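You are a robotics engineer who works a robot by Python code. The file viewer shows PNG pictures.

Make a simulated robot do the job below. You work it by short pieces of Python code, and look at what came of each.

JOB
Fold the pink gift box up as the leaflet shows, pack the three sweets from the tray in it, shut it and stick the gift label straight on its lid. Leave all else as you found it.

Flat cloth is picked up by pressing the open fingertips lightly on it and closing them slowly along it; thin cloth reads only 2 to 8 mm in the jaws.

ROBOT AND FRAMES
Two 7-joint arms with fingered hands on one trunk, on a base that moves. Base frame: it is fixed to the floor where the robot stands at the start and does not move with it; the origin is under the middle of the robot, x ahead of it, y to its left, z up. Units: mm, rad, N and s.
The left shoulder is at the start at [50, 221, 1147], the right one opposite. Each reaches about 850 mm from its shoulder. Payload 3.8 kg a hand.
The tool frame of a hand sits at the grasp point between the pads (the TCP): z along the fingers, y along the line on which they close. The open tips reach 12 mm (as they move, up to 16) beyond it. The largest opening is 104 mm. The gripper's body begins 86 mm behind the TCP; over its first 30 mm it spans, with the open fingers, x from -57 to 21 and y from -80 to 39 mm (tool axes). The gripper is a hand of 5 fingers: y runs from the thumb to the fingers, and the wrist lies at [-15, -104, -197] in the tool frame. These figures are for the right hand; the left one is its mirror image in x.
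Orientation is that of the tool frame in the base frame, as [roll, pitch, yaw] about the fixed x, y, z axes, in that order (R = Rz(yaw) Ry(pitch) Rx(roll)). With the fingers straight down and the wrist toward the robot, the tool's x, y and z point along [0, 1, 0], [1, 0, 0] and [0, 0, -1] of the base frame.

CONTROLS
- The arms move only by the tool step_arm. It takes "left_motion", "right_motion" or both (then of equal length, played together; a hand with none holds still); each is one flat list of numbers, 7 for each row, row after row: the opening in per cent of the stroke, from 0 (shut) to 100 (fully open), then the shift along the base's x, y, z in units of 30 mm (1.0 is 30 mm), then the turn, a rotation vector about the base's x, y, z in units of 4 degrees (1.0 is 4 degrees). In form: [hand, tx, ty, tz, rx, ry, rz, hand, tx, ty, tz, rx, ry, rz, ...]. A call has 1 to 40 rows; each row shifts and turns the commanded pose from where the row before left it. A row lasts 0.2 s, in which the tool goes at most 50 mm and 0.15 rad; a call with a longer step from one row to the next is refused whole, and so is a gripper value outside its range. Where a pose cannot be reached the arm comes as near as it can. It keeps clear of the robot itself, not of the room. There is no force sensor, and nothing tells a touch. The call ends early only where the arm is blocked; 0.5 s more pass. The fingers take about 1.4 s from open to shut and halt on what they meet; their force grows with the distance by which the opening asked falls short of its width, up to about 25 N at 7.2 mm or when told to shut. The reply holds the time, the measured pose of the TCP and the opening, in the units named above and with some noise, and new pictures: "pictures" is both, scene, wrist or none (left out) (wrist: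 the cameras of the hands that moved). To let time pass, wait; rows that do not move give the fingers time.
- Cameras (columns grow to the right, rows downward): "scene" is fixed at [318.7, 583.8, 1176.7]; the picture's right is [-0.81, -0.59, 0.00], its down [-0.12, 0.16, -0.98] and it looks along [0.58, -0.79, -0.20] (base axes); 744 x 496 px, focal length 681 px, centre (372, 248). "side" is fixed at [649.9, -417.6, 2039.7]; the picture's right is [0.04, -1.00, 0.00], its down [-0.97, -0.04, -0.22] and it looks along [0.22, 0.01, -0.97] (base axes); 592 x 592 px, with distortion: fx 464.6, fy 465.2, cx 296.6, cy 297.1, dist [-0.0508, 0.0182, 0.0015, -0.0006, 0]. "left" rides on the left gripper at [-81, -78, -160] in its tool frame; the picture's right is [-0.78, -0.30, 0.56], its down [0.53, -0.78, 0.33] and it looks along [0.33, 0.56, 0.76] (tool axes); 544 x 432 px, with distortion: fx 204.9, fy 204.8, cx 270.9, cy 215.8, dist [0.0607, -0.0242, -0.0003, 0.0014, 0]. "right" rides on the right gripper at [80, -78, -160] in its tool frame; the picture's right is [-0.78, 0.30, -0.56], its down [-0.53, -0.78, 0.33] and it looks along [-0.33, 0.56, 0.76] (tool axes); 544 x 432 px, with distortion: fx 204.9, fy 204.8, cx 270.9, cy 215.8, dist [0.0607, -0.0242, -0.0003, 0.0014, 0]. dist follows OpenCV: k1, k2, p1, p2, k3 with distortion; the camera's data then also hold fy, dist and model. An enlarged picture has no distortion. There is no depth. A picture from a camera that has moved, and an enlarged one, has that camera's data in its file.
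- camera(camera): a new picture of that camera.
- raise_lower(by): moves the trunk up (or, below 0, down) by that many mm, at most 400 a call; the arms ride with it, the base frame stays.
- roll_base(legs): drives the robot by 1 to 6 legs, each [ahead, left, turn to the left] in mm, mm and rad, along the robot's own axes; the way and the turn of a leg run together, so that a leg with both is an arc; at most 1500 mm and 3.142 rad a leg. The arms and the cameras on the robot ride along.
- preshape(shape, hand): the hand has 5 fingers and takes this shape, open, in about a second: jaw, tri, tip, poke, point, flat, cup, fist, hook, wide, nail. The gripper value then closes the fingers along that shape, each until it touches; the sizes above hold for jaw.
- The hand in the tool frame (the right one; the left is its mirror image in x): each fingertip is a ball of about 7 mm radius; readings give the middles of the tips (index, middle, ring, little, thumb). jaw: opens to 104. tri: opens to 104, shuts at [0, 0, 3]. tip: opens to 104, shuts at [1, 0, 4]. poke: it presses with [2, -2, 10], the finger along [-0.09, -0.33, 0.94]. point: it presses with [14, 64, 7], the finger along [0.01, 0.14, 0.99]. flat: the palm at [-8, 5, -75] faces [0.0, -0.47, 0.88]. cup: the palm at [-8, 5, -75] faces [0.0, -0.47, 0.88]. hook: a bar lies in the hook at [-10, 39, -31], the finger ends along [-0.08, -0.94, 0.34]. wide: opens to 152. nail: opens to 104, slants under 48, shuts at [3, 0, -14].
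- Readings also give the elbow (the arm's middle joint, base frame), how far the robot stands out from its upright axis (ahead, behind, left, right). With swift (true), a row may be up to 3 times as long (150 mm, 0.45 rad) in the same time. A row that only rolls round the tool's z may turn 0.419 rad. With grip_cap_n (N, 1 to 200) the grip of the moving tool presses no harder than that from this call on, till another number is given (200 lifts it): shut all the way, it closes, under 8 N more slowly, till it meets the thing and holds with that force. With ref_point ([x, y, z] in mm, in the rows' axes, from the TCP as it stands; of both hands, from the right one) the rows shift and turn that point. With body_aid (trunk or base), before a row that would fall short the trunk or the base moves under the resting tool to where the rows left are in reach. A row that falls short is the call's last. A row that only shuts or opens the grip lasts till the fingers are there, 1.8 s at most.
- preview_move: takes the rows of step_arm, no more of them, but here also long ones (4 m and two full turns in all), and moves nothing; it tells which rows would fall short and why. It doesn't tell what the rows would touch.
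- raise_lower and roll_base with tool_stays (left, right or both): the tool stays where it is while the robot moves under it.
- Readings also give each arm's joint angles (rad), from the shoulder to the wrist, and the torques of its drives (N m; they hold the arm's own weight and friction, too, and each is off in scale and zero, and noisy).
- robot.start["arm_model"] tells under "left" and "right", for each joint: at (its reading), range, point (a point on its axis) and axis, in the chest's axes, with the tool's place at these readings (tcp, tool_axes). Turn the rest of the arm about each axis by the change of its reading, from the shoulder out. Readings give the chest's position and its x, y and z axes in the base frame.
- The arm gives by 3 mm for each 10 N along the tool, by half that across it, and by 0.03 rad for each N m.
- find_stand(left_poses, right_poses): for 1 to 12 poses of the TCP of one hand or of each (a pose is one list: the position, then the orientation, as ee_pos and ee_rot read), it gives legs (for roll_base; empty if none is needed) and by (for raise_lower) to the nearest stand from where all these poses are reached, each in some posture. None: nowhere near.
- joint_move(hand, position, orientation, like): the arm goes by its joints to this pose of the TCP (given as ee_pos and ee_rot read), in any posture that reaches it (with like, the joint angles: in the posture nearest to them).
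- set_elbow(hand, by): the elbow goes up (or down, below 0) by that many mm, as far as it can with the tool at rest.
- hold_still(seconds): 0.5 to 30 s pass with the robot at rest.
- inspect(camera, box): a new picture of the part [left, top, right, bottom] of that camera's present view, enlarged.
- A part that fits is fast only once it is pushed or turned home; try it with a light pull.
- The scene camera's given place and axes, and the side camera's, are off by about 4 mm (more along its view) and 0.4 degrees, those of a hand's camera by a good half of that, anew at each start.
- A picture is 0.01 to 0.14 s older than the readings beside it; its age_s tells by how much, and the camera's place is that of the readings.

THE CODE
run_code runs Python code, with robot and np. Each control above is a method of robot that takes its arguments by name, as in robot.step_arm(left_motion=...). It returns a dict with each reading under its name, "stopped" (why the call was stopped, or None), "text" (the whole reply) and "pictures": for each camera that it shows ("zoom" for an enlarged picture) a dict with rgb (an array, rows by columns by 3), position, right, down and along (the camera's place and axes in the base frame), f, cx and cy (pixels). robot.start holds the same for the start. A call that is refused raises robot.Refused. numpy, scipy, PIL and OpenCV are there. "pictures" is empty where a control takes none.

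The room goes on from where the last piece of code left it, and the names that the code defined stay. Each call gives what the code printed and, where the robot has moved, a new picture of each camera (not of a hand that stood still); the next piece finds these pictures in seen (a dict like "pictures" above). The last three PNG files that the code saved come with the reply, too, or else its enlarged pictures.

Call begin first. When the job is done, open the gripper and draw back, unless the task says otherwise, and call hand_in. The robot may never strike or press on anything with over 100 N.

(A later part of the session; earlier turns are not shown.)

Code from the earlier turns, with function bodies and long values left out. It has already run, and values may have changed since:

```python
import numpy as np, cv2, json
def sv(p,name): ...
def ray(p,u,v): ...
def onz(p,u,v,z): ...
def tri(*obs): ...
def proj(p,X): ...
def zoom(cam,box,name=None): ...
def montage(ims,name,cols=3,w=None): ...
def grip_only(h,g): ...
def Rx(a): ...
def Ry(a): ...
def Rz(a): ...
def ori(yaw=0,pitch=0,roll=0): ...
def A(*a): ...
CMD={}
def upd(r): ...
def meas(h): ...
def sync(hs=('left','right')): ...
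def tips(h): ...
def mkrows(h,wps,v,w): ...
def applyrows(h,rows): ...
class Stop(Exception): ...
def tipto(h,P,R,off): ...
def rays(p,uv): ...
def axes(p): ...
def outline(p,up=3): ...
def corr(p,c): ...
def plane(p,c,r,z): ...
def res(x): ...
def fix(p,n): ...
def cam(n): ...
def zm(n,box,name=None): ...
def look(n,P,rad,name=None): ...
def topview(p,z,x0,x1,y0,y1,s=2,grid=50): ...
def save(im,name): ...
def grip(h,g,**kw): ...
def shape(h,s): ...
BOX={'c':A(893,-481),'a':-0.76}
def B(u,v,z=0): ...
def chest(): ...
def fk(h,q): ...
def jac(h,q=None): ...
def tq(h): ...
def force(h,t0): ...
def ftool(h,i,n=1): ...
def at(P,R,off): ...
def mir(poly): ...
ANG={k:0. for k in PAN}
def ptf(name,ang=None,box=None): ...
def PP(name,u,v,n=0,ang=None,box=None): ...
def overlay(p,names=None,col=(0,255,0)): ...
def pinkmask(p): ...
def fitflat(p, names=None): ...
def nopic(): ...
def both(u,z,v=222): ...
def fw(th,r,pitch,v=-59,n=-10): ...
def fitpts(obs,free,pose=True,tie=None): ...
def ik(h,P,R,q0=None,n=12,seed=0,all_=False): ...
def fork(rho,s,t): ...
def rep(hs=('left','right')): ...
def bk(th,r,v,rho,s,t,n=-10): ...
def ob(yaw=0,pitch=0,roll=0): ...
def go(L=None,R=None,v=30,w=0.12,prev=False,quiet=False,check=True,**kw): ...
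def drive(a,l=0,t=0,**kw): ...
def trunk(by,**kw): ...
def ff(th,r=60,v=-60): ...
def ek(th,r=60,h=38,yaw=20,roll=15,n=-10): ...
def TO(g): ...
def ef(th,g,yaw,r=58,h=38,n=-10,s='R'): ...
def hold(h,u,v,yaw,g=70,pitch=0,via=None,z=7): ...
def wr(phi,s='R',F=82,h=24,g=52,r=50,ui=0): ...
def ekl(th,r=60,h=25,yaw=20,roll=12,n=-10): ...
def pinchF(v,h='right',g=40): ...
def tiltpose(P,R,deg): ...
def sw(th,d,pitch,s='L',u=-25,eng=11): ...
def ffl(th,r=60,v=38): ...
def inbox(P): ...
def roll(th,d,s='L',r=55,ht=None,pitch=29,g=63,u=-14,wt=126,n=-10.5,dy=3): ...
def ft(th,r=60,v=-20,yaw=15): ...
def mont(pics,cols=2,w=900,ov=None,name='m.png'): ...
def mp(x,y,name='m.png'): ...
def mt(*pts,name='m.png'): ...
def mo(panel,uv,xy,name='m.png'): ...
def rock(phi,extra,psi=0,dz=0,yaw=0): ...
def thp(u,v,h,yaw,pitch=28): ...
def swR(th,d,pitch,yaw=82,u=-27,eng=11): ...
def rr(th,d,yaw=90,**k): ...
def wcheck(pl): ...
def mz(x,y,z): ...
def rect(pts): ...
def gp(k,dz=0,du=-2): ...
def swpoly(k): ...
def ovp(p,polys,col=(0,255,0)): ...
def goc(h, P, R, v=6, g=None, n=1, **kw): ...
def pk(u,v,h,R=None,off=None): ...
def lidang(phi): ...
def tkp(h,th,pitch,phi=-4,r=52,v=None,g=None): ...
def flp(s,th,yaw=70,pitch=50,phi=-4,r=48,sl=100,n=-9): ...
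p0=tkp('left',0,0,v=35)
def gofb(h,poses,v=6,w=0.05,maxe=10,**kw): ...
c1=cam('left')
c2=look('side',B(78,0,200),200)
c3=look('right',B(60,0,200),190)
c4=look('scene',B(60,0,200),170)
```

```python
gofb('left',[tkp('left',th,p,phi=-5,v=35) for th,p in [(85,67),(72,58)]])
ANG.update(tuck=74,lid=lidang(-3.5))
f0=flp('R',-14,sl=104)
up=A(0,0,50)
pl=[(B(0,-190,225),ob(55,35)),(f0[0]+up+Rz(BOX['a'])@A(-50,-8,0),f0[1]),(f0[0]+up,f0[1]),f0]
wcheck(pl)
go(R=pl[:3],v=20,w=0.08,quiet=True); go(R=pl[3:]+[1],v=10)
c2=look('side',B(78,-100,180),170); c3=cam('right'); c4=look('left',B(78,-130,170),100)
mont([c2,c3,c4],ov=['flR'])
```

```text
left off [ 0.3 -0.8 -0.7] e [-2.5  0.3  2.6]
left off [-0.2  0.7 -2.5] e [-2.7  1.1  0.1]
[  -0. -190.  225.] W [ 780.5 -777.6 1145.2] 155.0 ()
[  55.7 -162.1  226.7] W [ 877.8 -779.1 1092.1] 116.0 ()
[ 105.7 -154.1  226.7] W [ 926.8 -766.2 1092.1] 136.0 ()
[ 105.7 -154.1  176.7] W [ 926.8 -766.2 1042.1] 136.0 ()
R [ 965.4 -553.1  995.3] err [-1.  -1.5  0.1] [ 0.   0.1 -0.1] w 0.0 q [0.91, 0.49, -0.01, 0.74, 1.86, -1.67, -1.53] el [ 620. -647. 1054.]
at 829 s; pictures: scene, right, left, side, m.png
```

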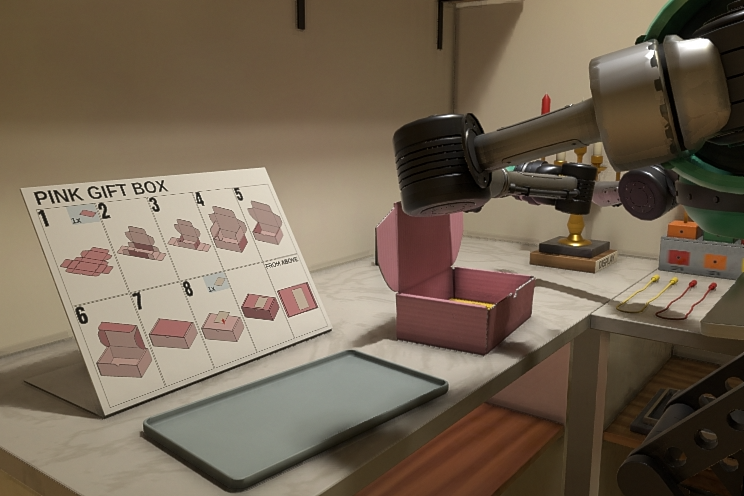

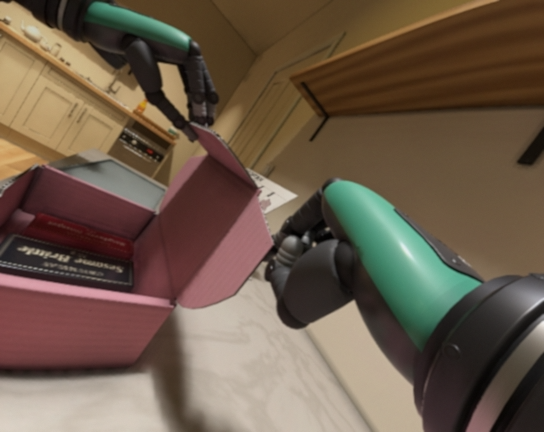

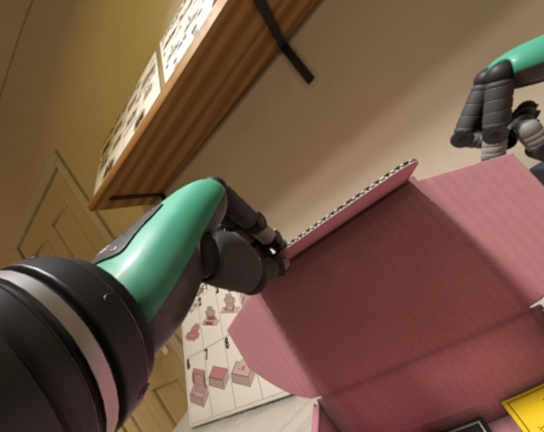

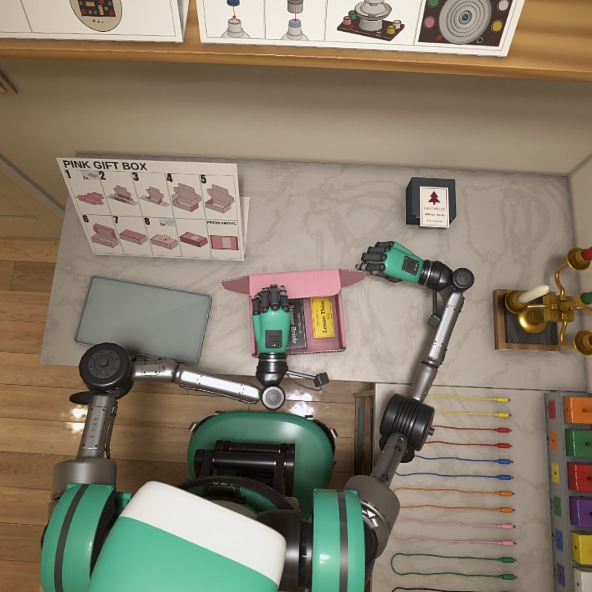

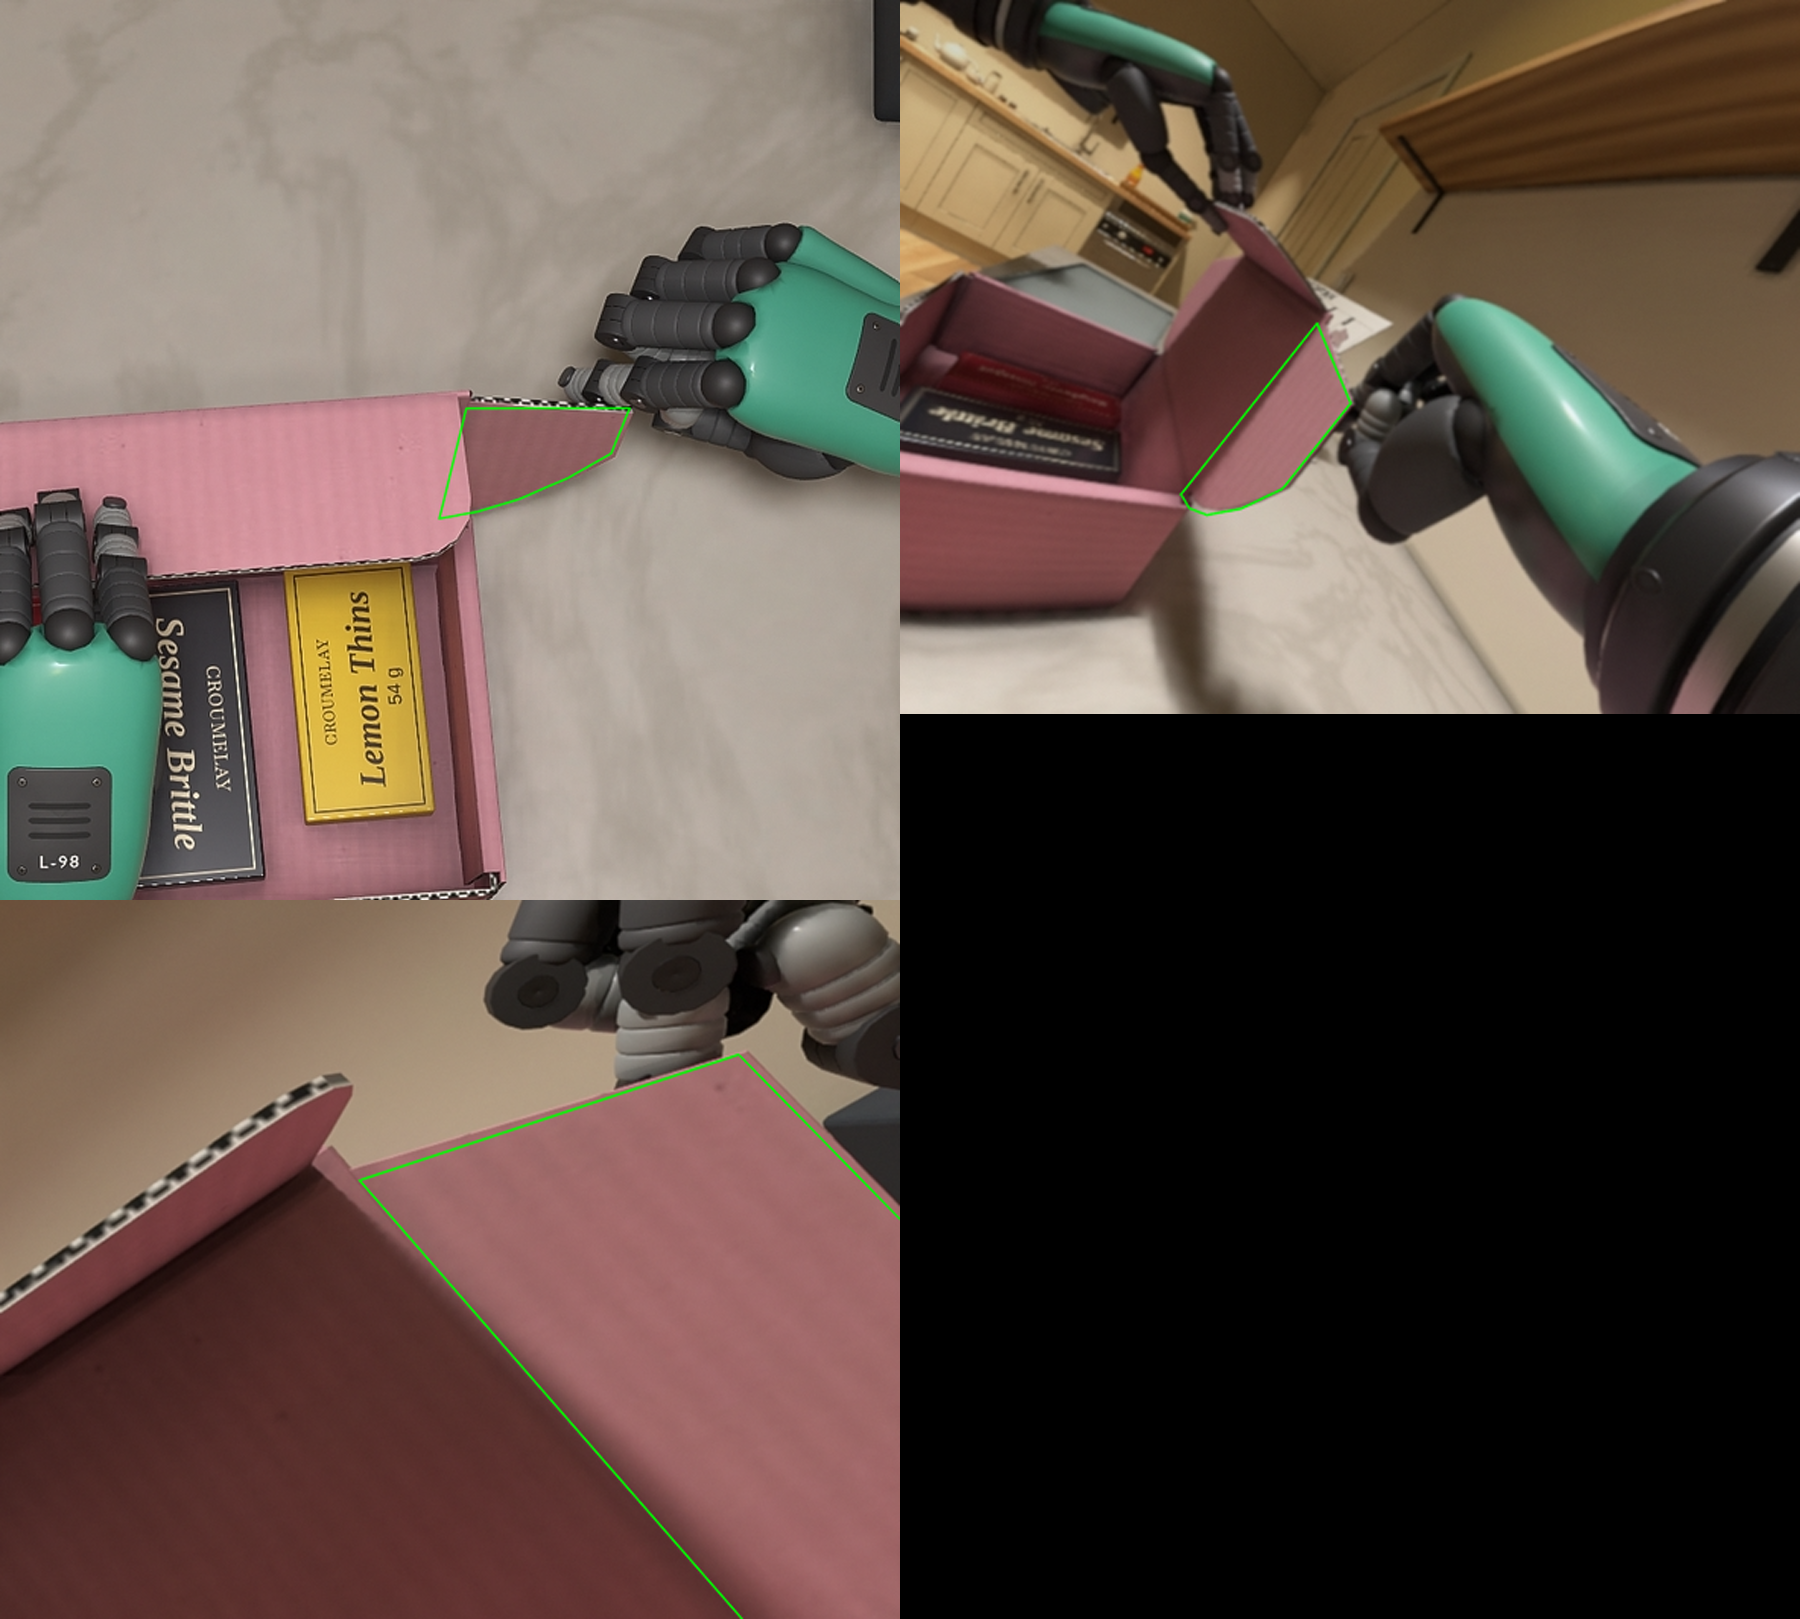

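```python
def fpath(s,th,phi=-4,**k):
    return flp(s,th,yaw=np.interp(th,[0,90],[70,80]),pitch=np.interp(th,[0,90,115],[50,68,72]),sl=np.interp(th,[0,90],[104,90]),phi=phi,**k)
pl=[fpath('R',t) for t in (0,15,30,45,60,75,90)]
wcheck(pl[::2])
go(R=pl+[1],v=6,w=0.05)
ANG.update(flR=90)
c2=look('side',B(50,-60,150),170); c3=cam('right'); c4=cam('left'); c1=look('scene',B(50,-60,150),150)
mont([c2,c3,c4,c1],ov=['flR','lid'])
```

```text
[  94.3 -157.7  177.5] W [ 915.9 -770.9 1042.9] 129.0 ()
[  69.2 -155.7  174. ] W [ 902.5 -777.  1016.5] 120.0 ()
[  48.4 -141.3  170.3] W [ 893.1 -767.2  989.5] 128.0 ()
[  37.5 -118.4  166. ] W [ 893.  -744.8  961.8] 151.0 ()
R [ 894.  -523.6  985.1] err [-1.  -0.9  0.6] [ 0.   0.2 -0.1] w 0.0 q [0.69, 0.4, 0.13, 0.84, 2.07, -1.85, -1.54] el [ 590. -628. 1005.]
at 834 s; pictures: scene, right, side, m.png
```

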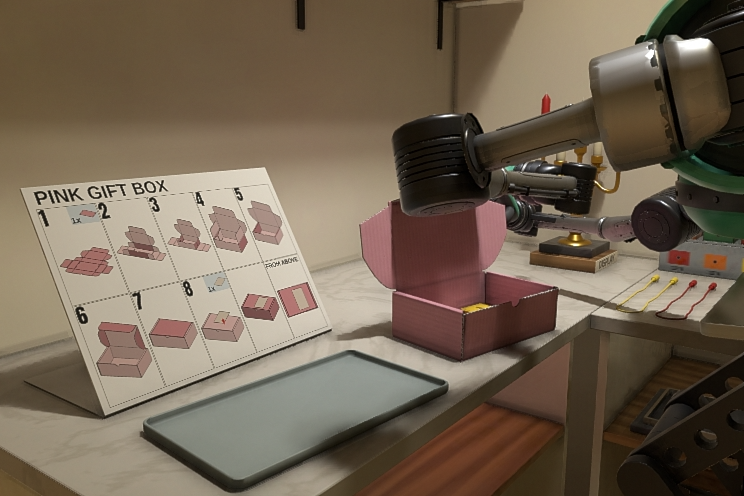

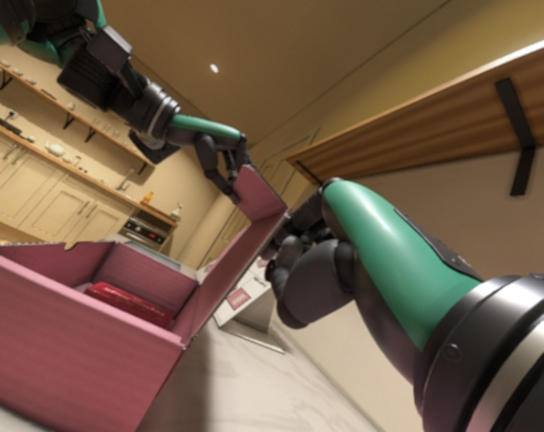

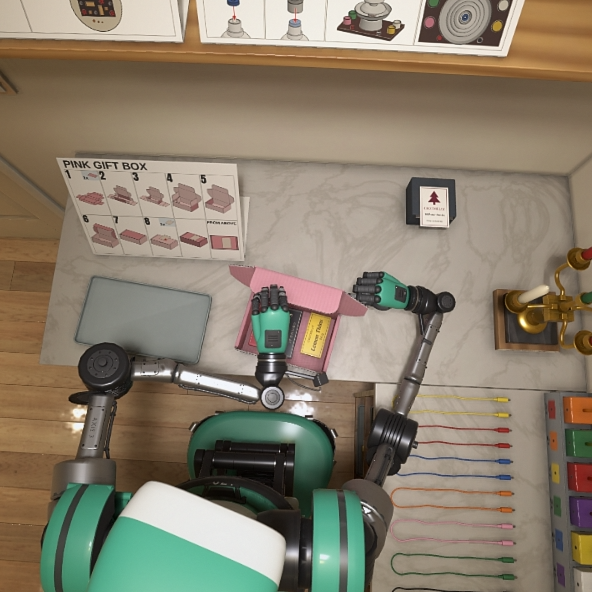

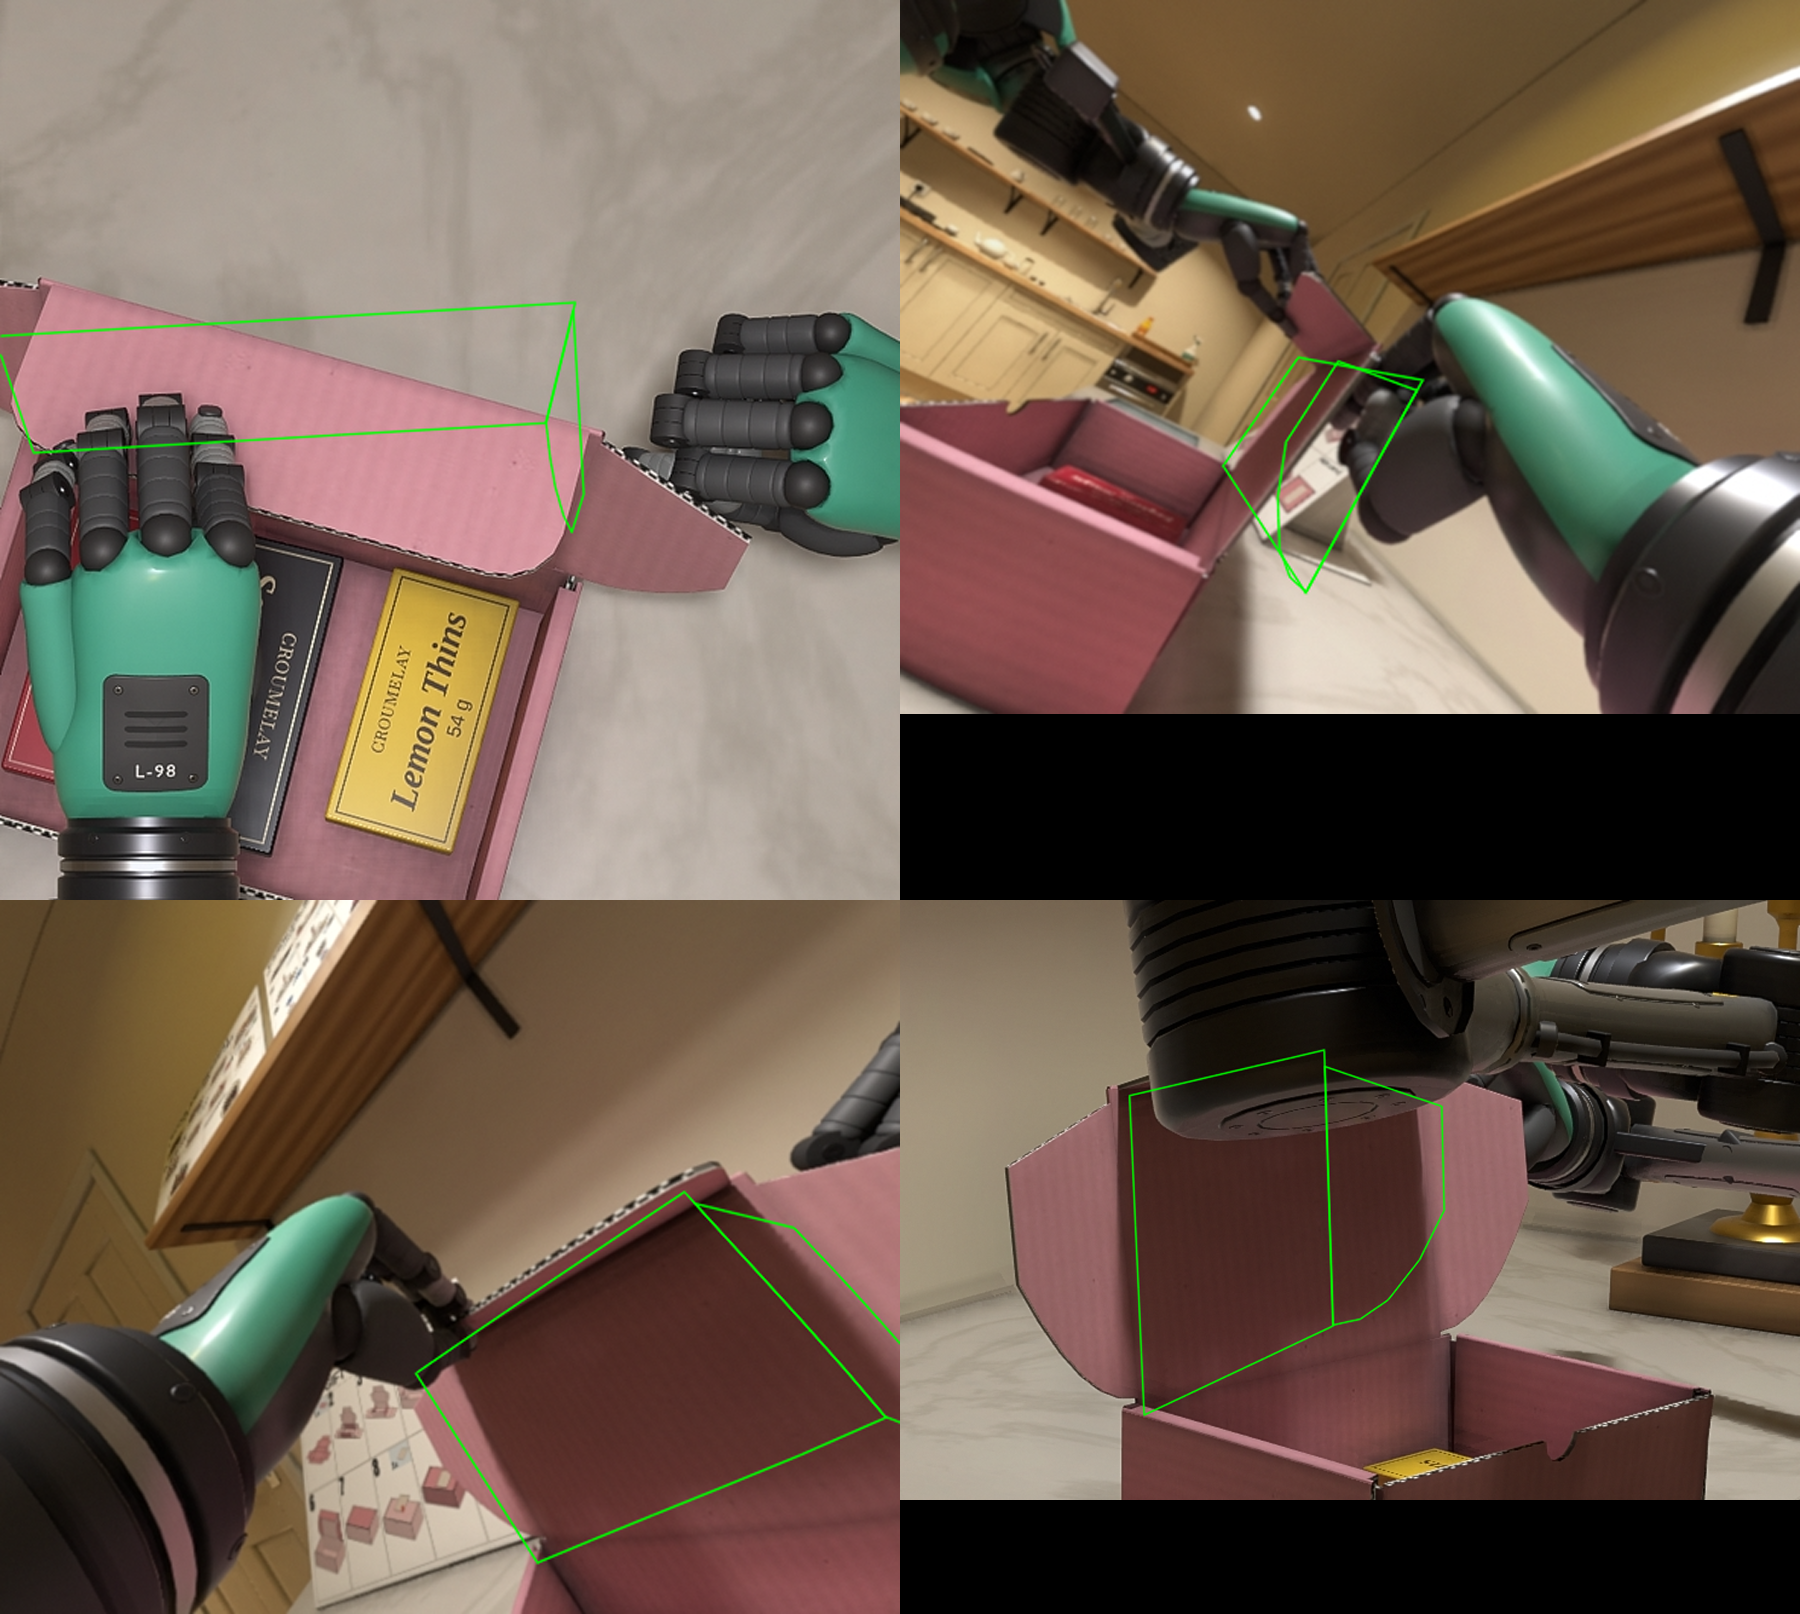

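```python
P,R=CMD['right']
go(R=[(P+A(22,-25,0),R),(P+A(15,-55,10),ob(60,60))],v=10,quiet=True)
grip('left',45,grip_cap_n=25)
P,R=CMD['left']
go(L=[(P-45*R[:,2],R),(P+A(-60,20,50),ob(-10,30)),(P+A(-90,90,30),ob(-50,10)),(A(780,-200,1030),ori(-80,10))],v=20,w=0.1)
c2=look('side',B(20,20,100),210); c1=look('scene',B(20,0,130),170); c3=cam('left'); c4=cam('right')
mont([c2,c1,c3,c4])
```

```text
L [ 778.5 -198.6 1031.3] err [-1.5  1.4  1.3] [-0.2  0.1 -0.1] w 45.7 q [0.85, 0.97, -0.67, 2.11, 1.68, -1.21, -0.5] el [ 558.  161. 1096.]
at 843 s; pictures: scene, right, left, side, m.png
```

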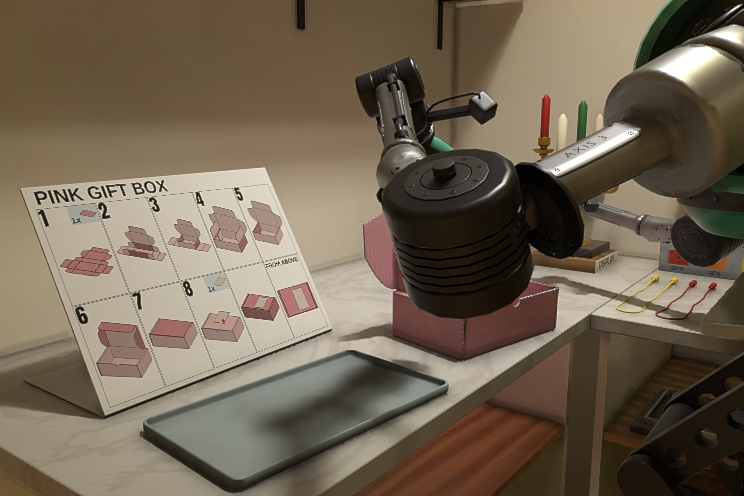

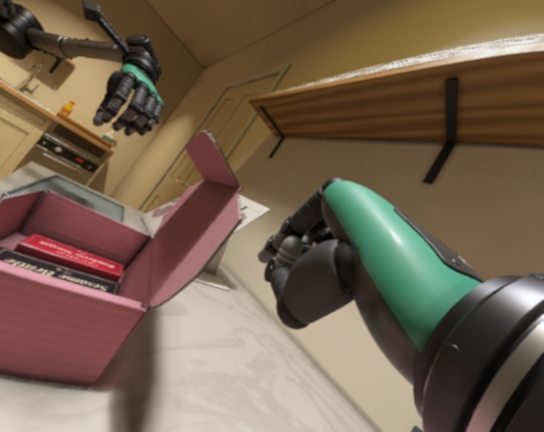

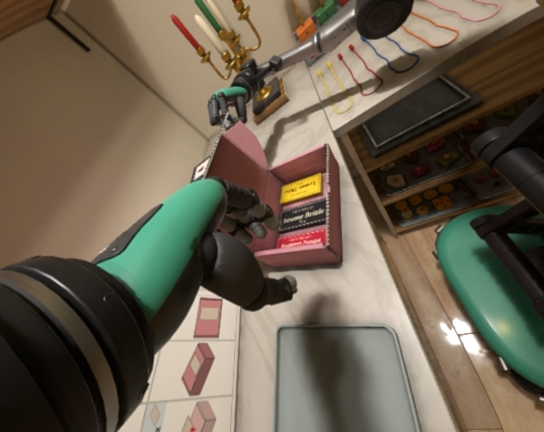

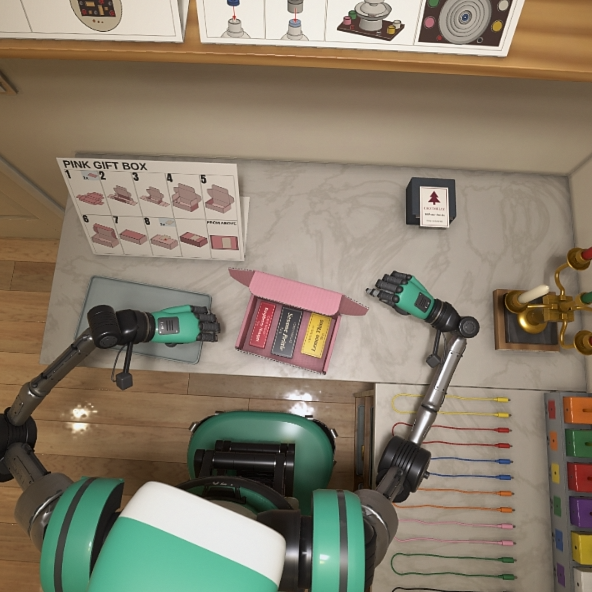

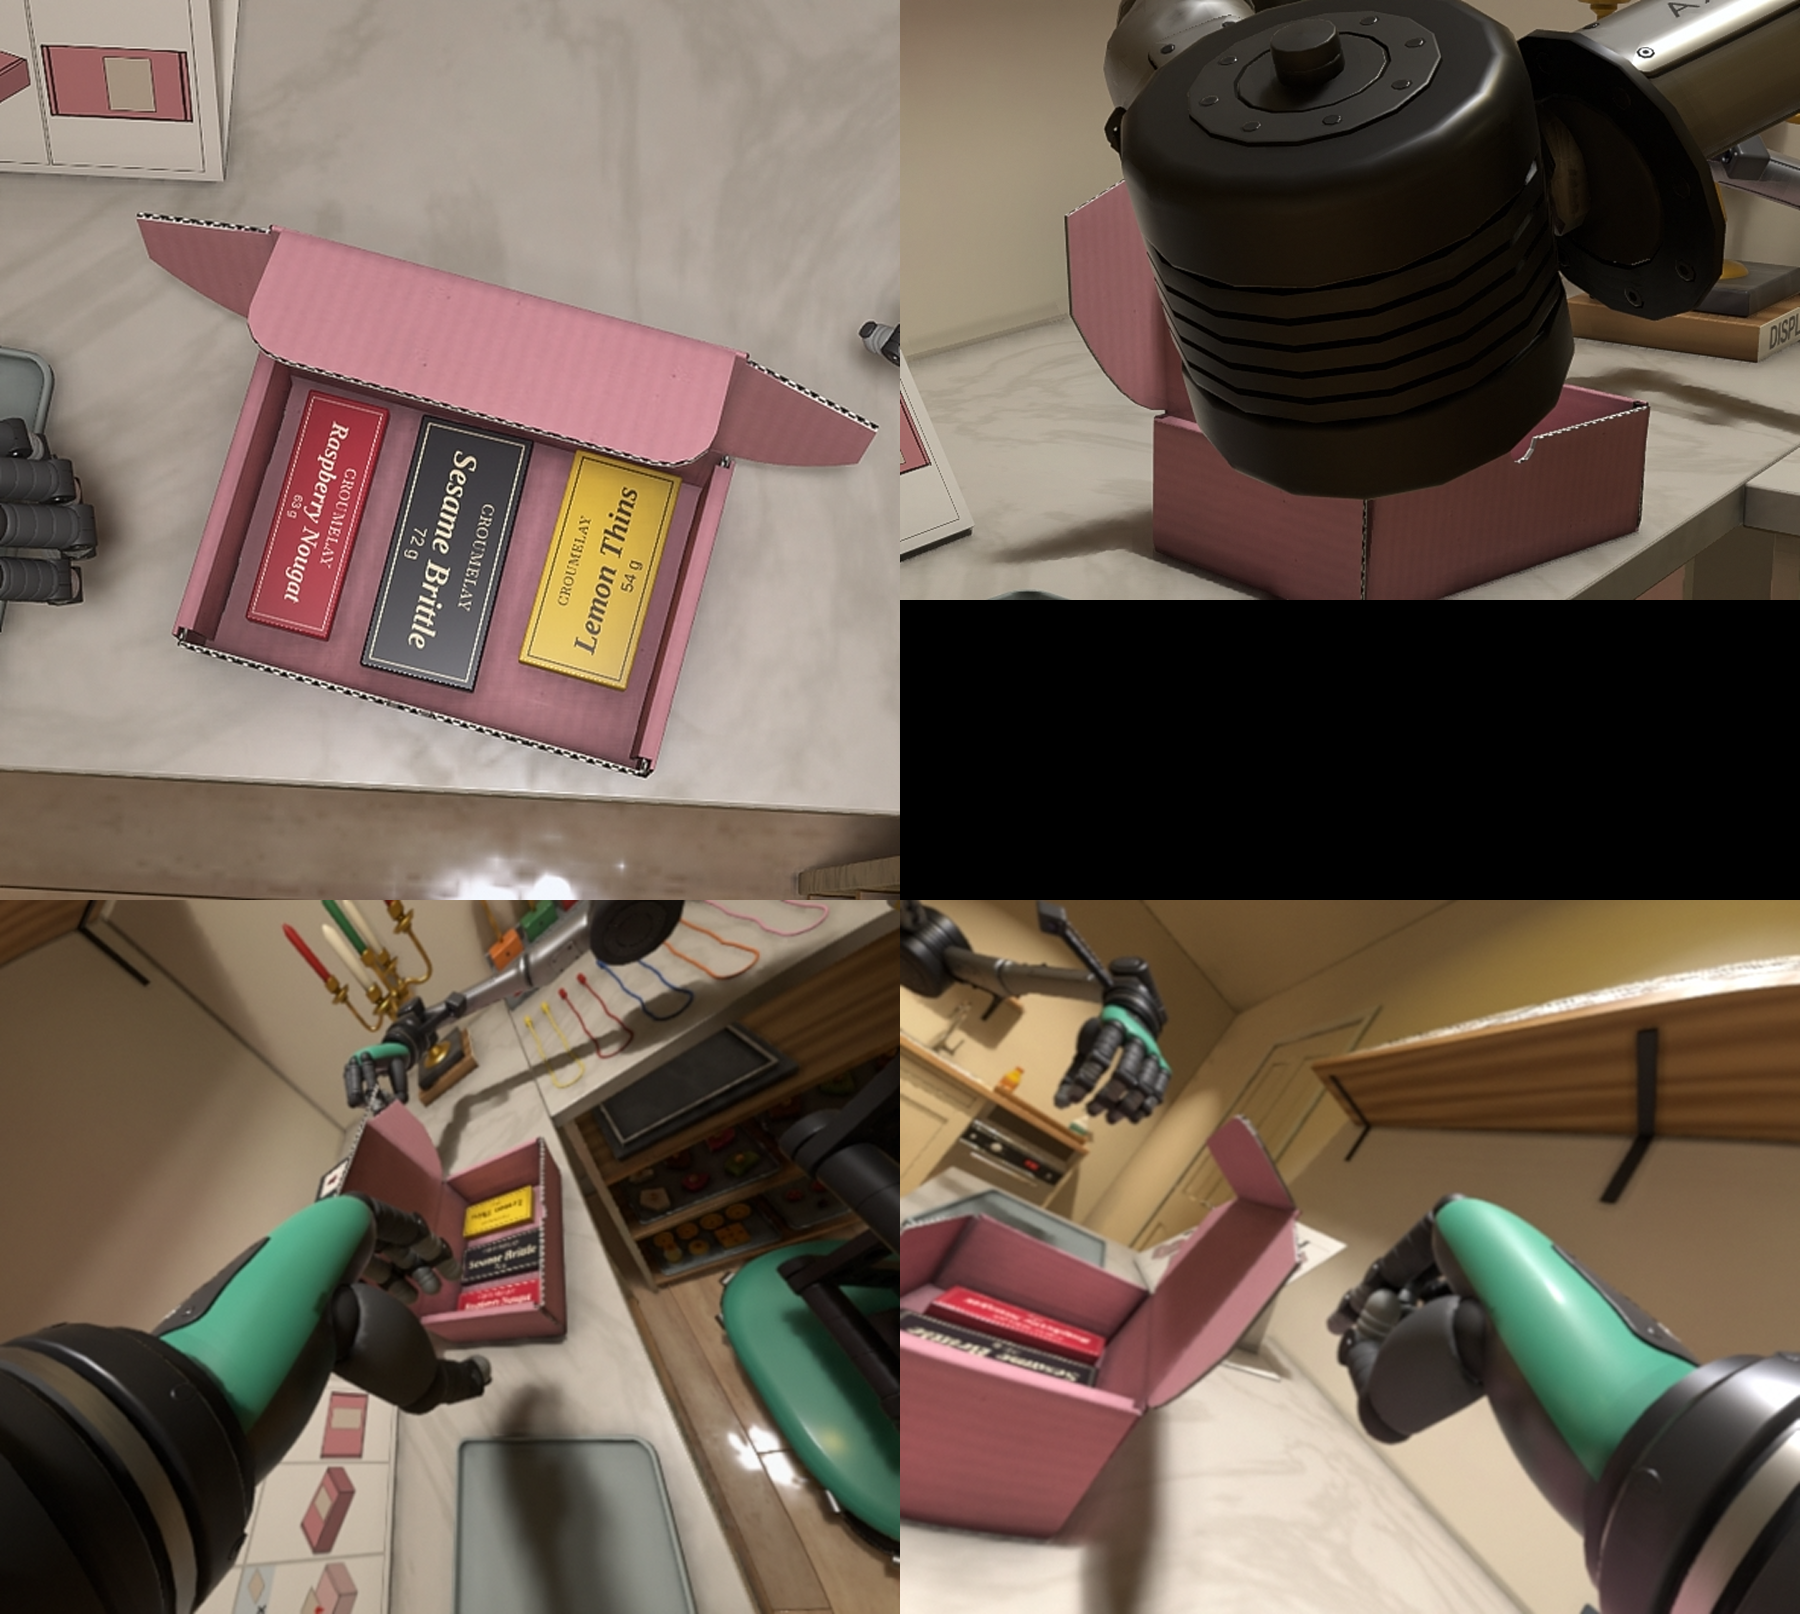

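```python
BOX.update(c=A(822,-385),a=-13); ANG.update(flR=3,flL=0,tuck=70)
obs=[mo('F',(-147,113),(182,642)),mo('F',(-147,-113),(648,775)),mo('lid',(292.5,104.5),(274,228)),mo('lid',(292.5,-104.5),(748,355)),mo('flR',(264,-168),(877,429)),mo('flR',(211,-168),(859,463)),mo('flL',(264,168),(138,215)),
 mo('tuck',(359.5,80),(282,359)),mo('tuck',(359.5,-80),(655,463)),mo('lid',(292.5,-104.5),(1297,1211)),mo('tuck',(359.5,-80),(1238,1117)),mo('K',(147.5,-113),(1140,1410)),mo('F',(-147,-113),(1648,404)),mo('flL',(264,168),(1067,215))]
fitpts(obs,['F','K','lid','tuck','flR','flL'])
print('phi',ANG['lid']-(90-ANG['K']))
mont([c2,c1,c3,c4],ov=['F','K','lid','tuck','flR','flL','base'])
```

```text
box [ 821.7 -390.8] -13.3 {'F': 87.6, 'K': 88.2, 'lid': -4.0, 'tuck': 69.9, 'flR': 5.9, 'flL': -0.1} res [0.5 1.6 0.6 0.5 0.4 0.6 0.3 0.6 1.5 2.3 1.6 2.6 2.7 1. ]
phi -5.819013677837035
at 843 s; pictures: m.png
```

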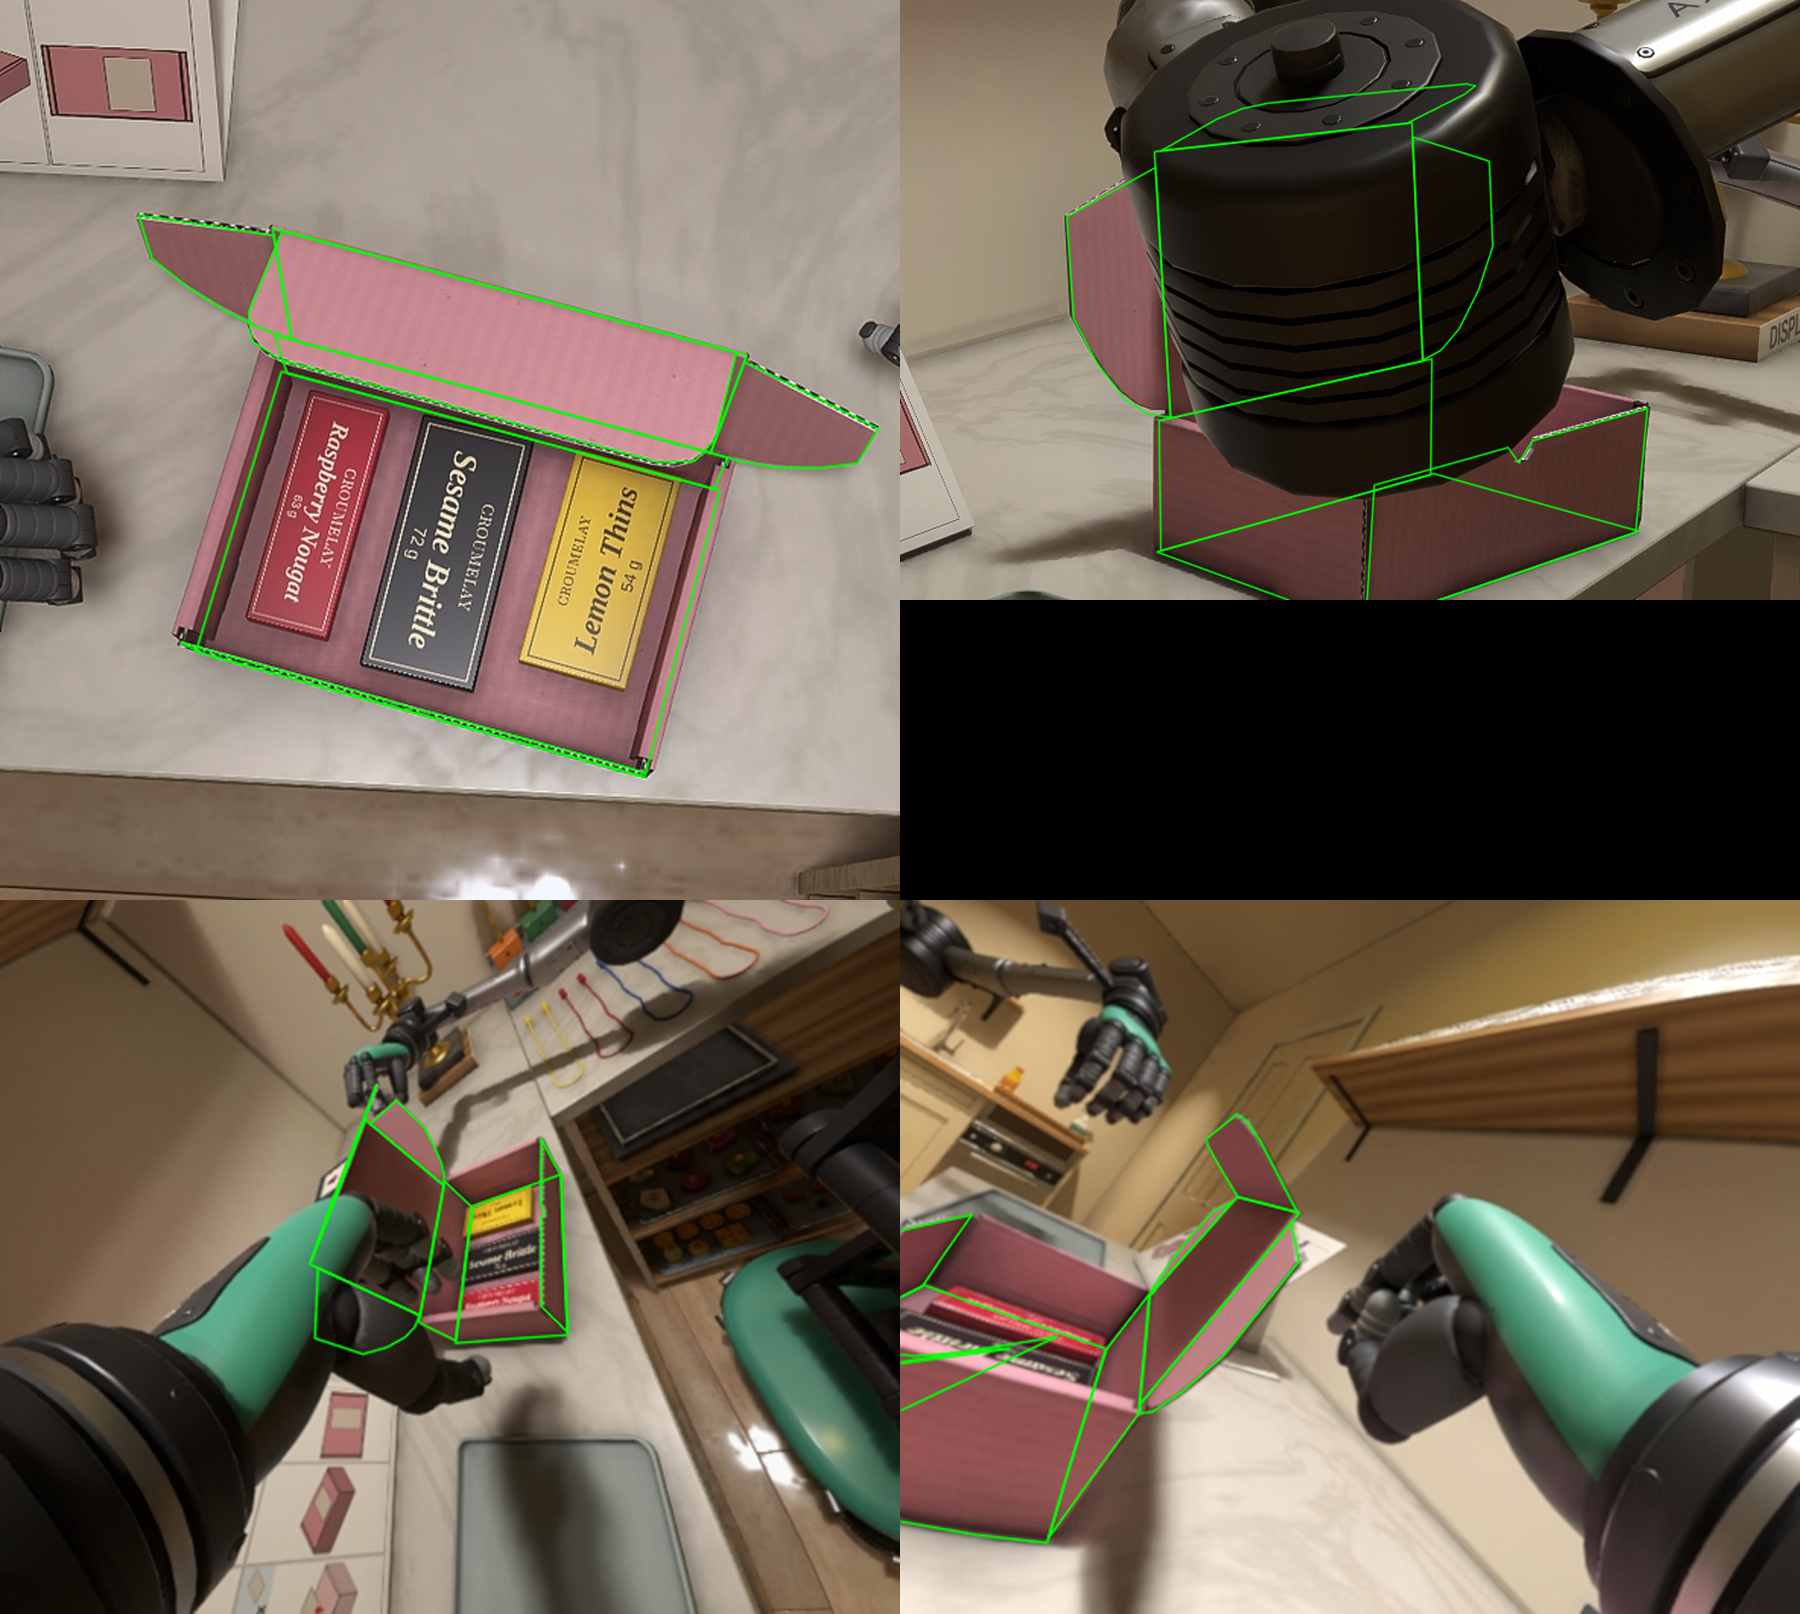

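```python
Rh=ob(-80,0)
go(L=[(B(-40,190,115),Rh,55),(B(-36,30,108),Rh),(B(-27,28,42),Rh),1],v=18,quiet=True); t0=tq('left'); e=meas('left')[0]-CMD['left'][0]
go(L=[(B(-27,28,21)-e,Rh),1],v=4,quiet=True); print('hold',force('left',t0),inbox(meas('left')[0]),e)
def fp2(s,th,phi=-4,r=44,sl=55,yaw=80,pitch=68,n=-9): return flp(s,th,yaw=yaw,pitch=pitch,sl=sl,phi=phi,r=r,n=n)
f0=fp2('R',-12,phi=-6)
pl=[(f0[0]+Rz(BOX['a'])@A(0,-45,10),f0[1]),f0]
wcheck(pl+[fp2('R',t) for t in (30,60,90,114)])
go(R=pl,v=12,w=0.08,quiet=True)
go(R=[fp2('R',t,phi=p) for t,p in [(0,-4),(15,-2),(30,-2),(45,-2)]]+[1],v=5)
ANG.update(flR=45,lid=lidang(-2))
c2=look('side',B(20,-30,100),200); c3=look('left',B(60,-110,130),130); c4=cam('right')
mont([c2,c3,c4],ov=['lid','flR','base'])
```

```text
hold [-1.   0.2 17. ] [-28.4  27.2  29.8] [-1.6  1.9 -0.1]
[ 101.4 -195.5  135.7] W [ 801.4 -813.9  931.6] 114.0 ()
[ 101.4 -150.5  125.7] W [ 811.8 -770.1  921.6] 143.0 ()
[  67.5 -152.   128.7] W [ 778.5 -763.7  924.6] 167.0 ()
[  48.1 -139.2  130.1] W [ 762.6 -746.7  926. ] 190.0 ()
[  37.8 -118.4  130.8] W [ 757.3 -724.1  926.7] 212.0 ()
[ 37.9 -99.7 130.8] W [ 761.7 -706.   926.7] 224.0 ()
R [ 839.  -547.6  945.8] err [-2.4 -1.3 -1.4] [-0.3 -0.2  0.1] w 0.0 q [0.19, 0.38, 0.33, 1.36, 2.15, -1.55, -1.56] el [ 467. -626.  943.]
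at 855 s; pictures: scene, right, left, side, m.png
```

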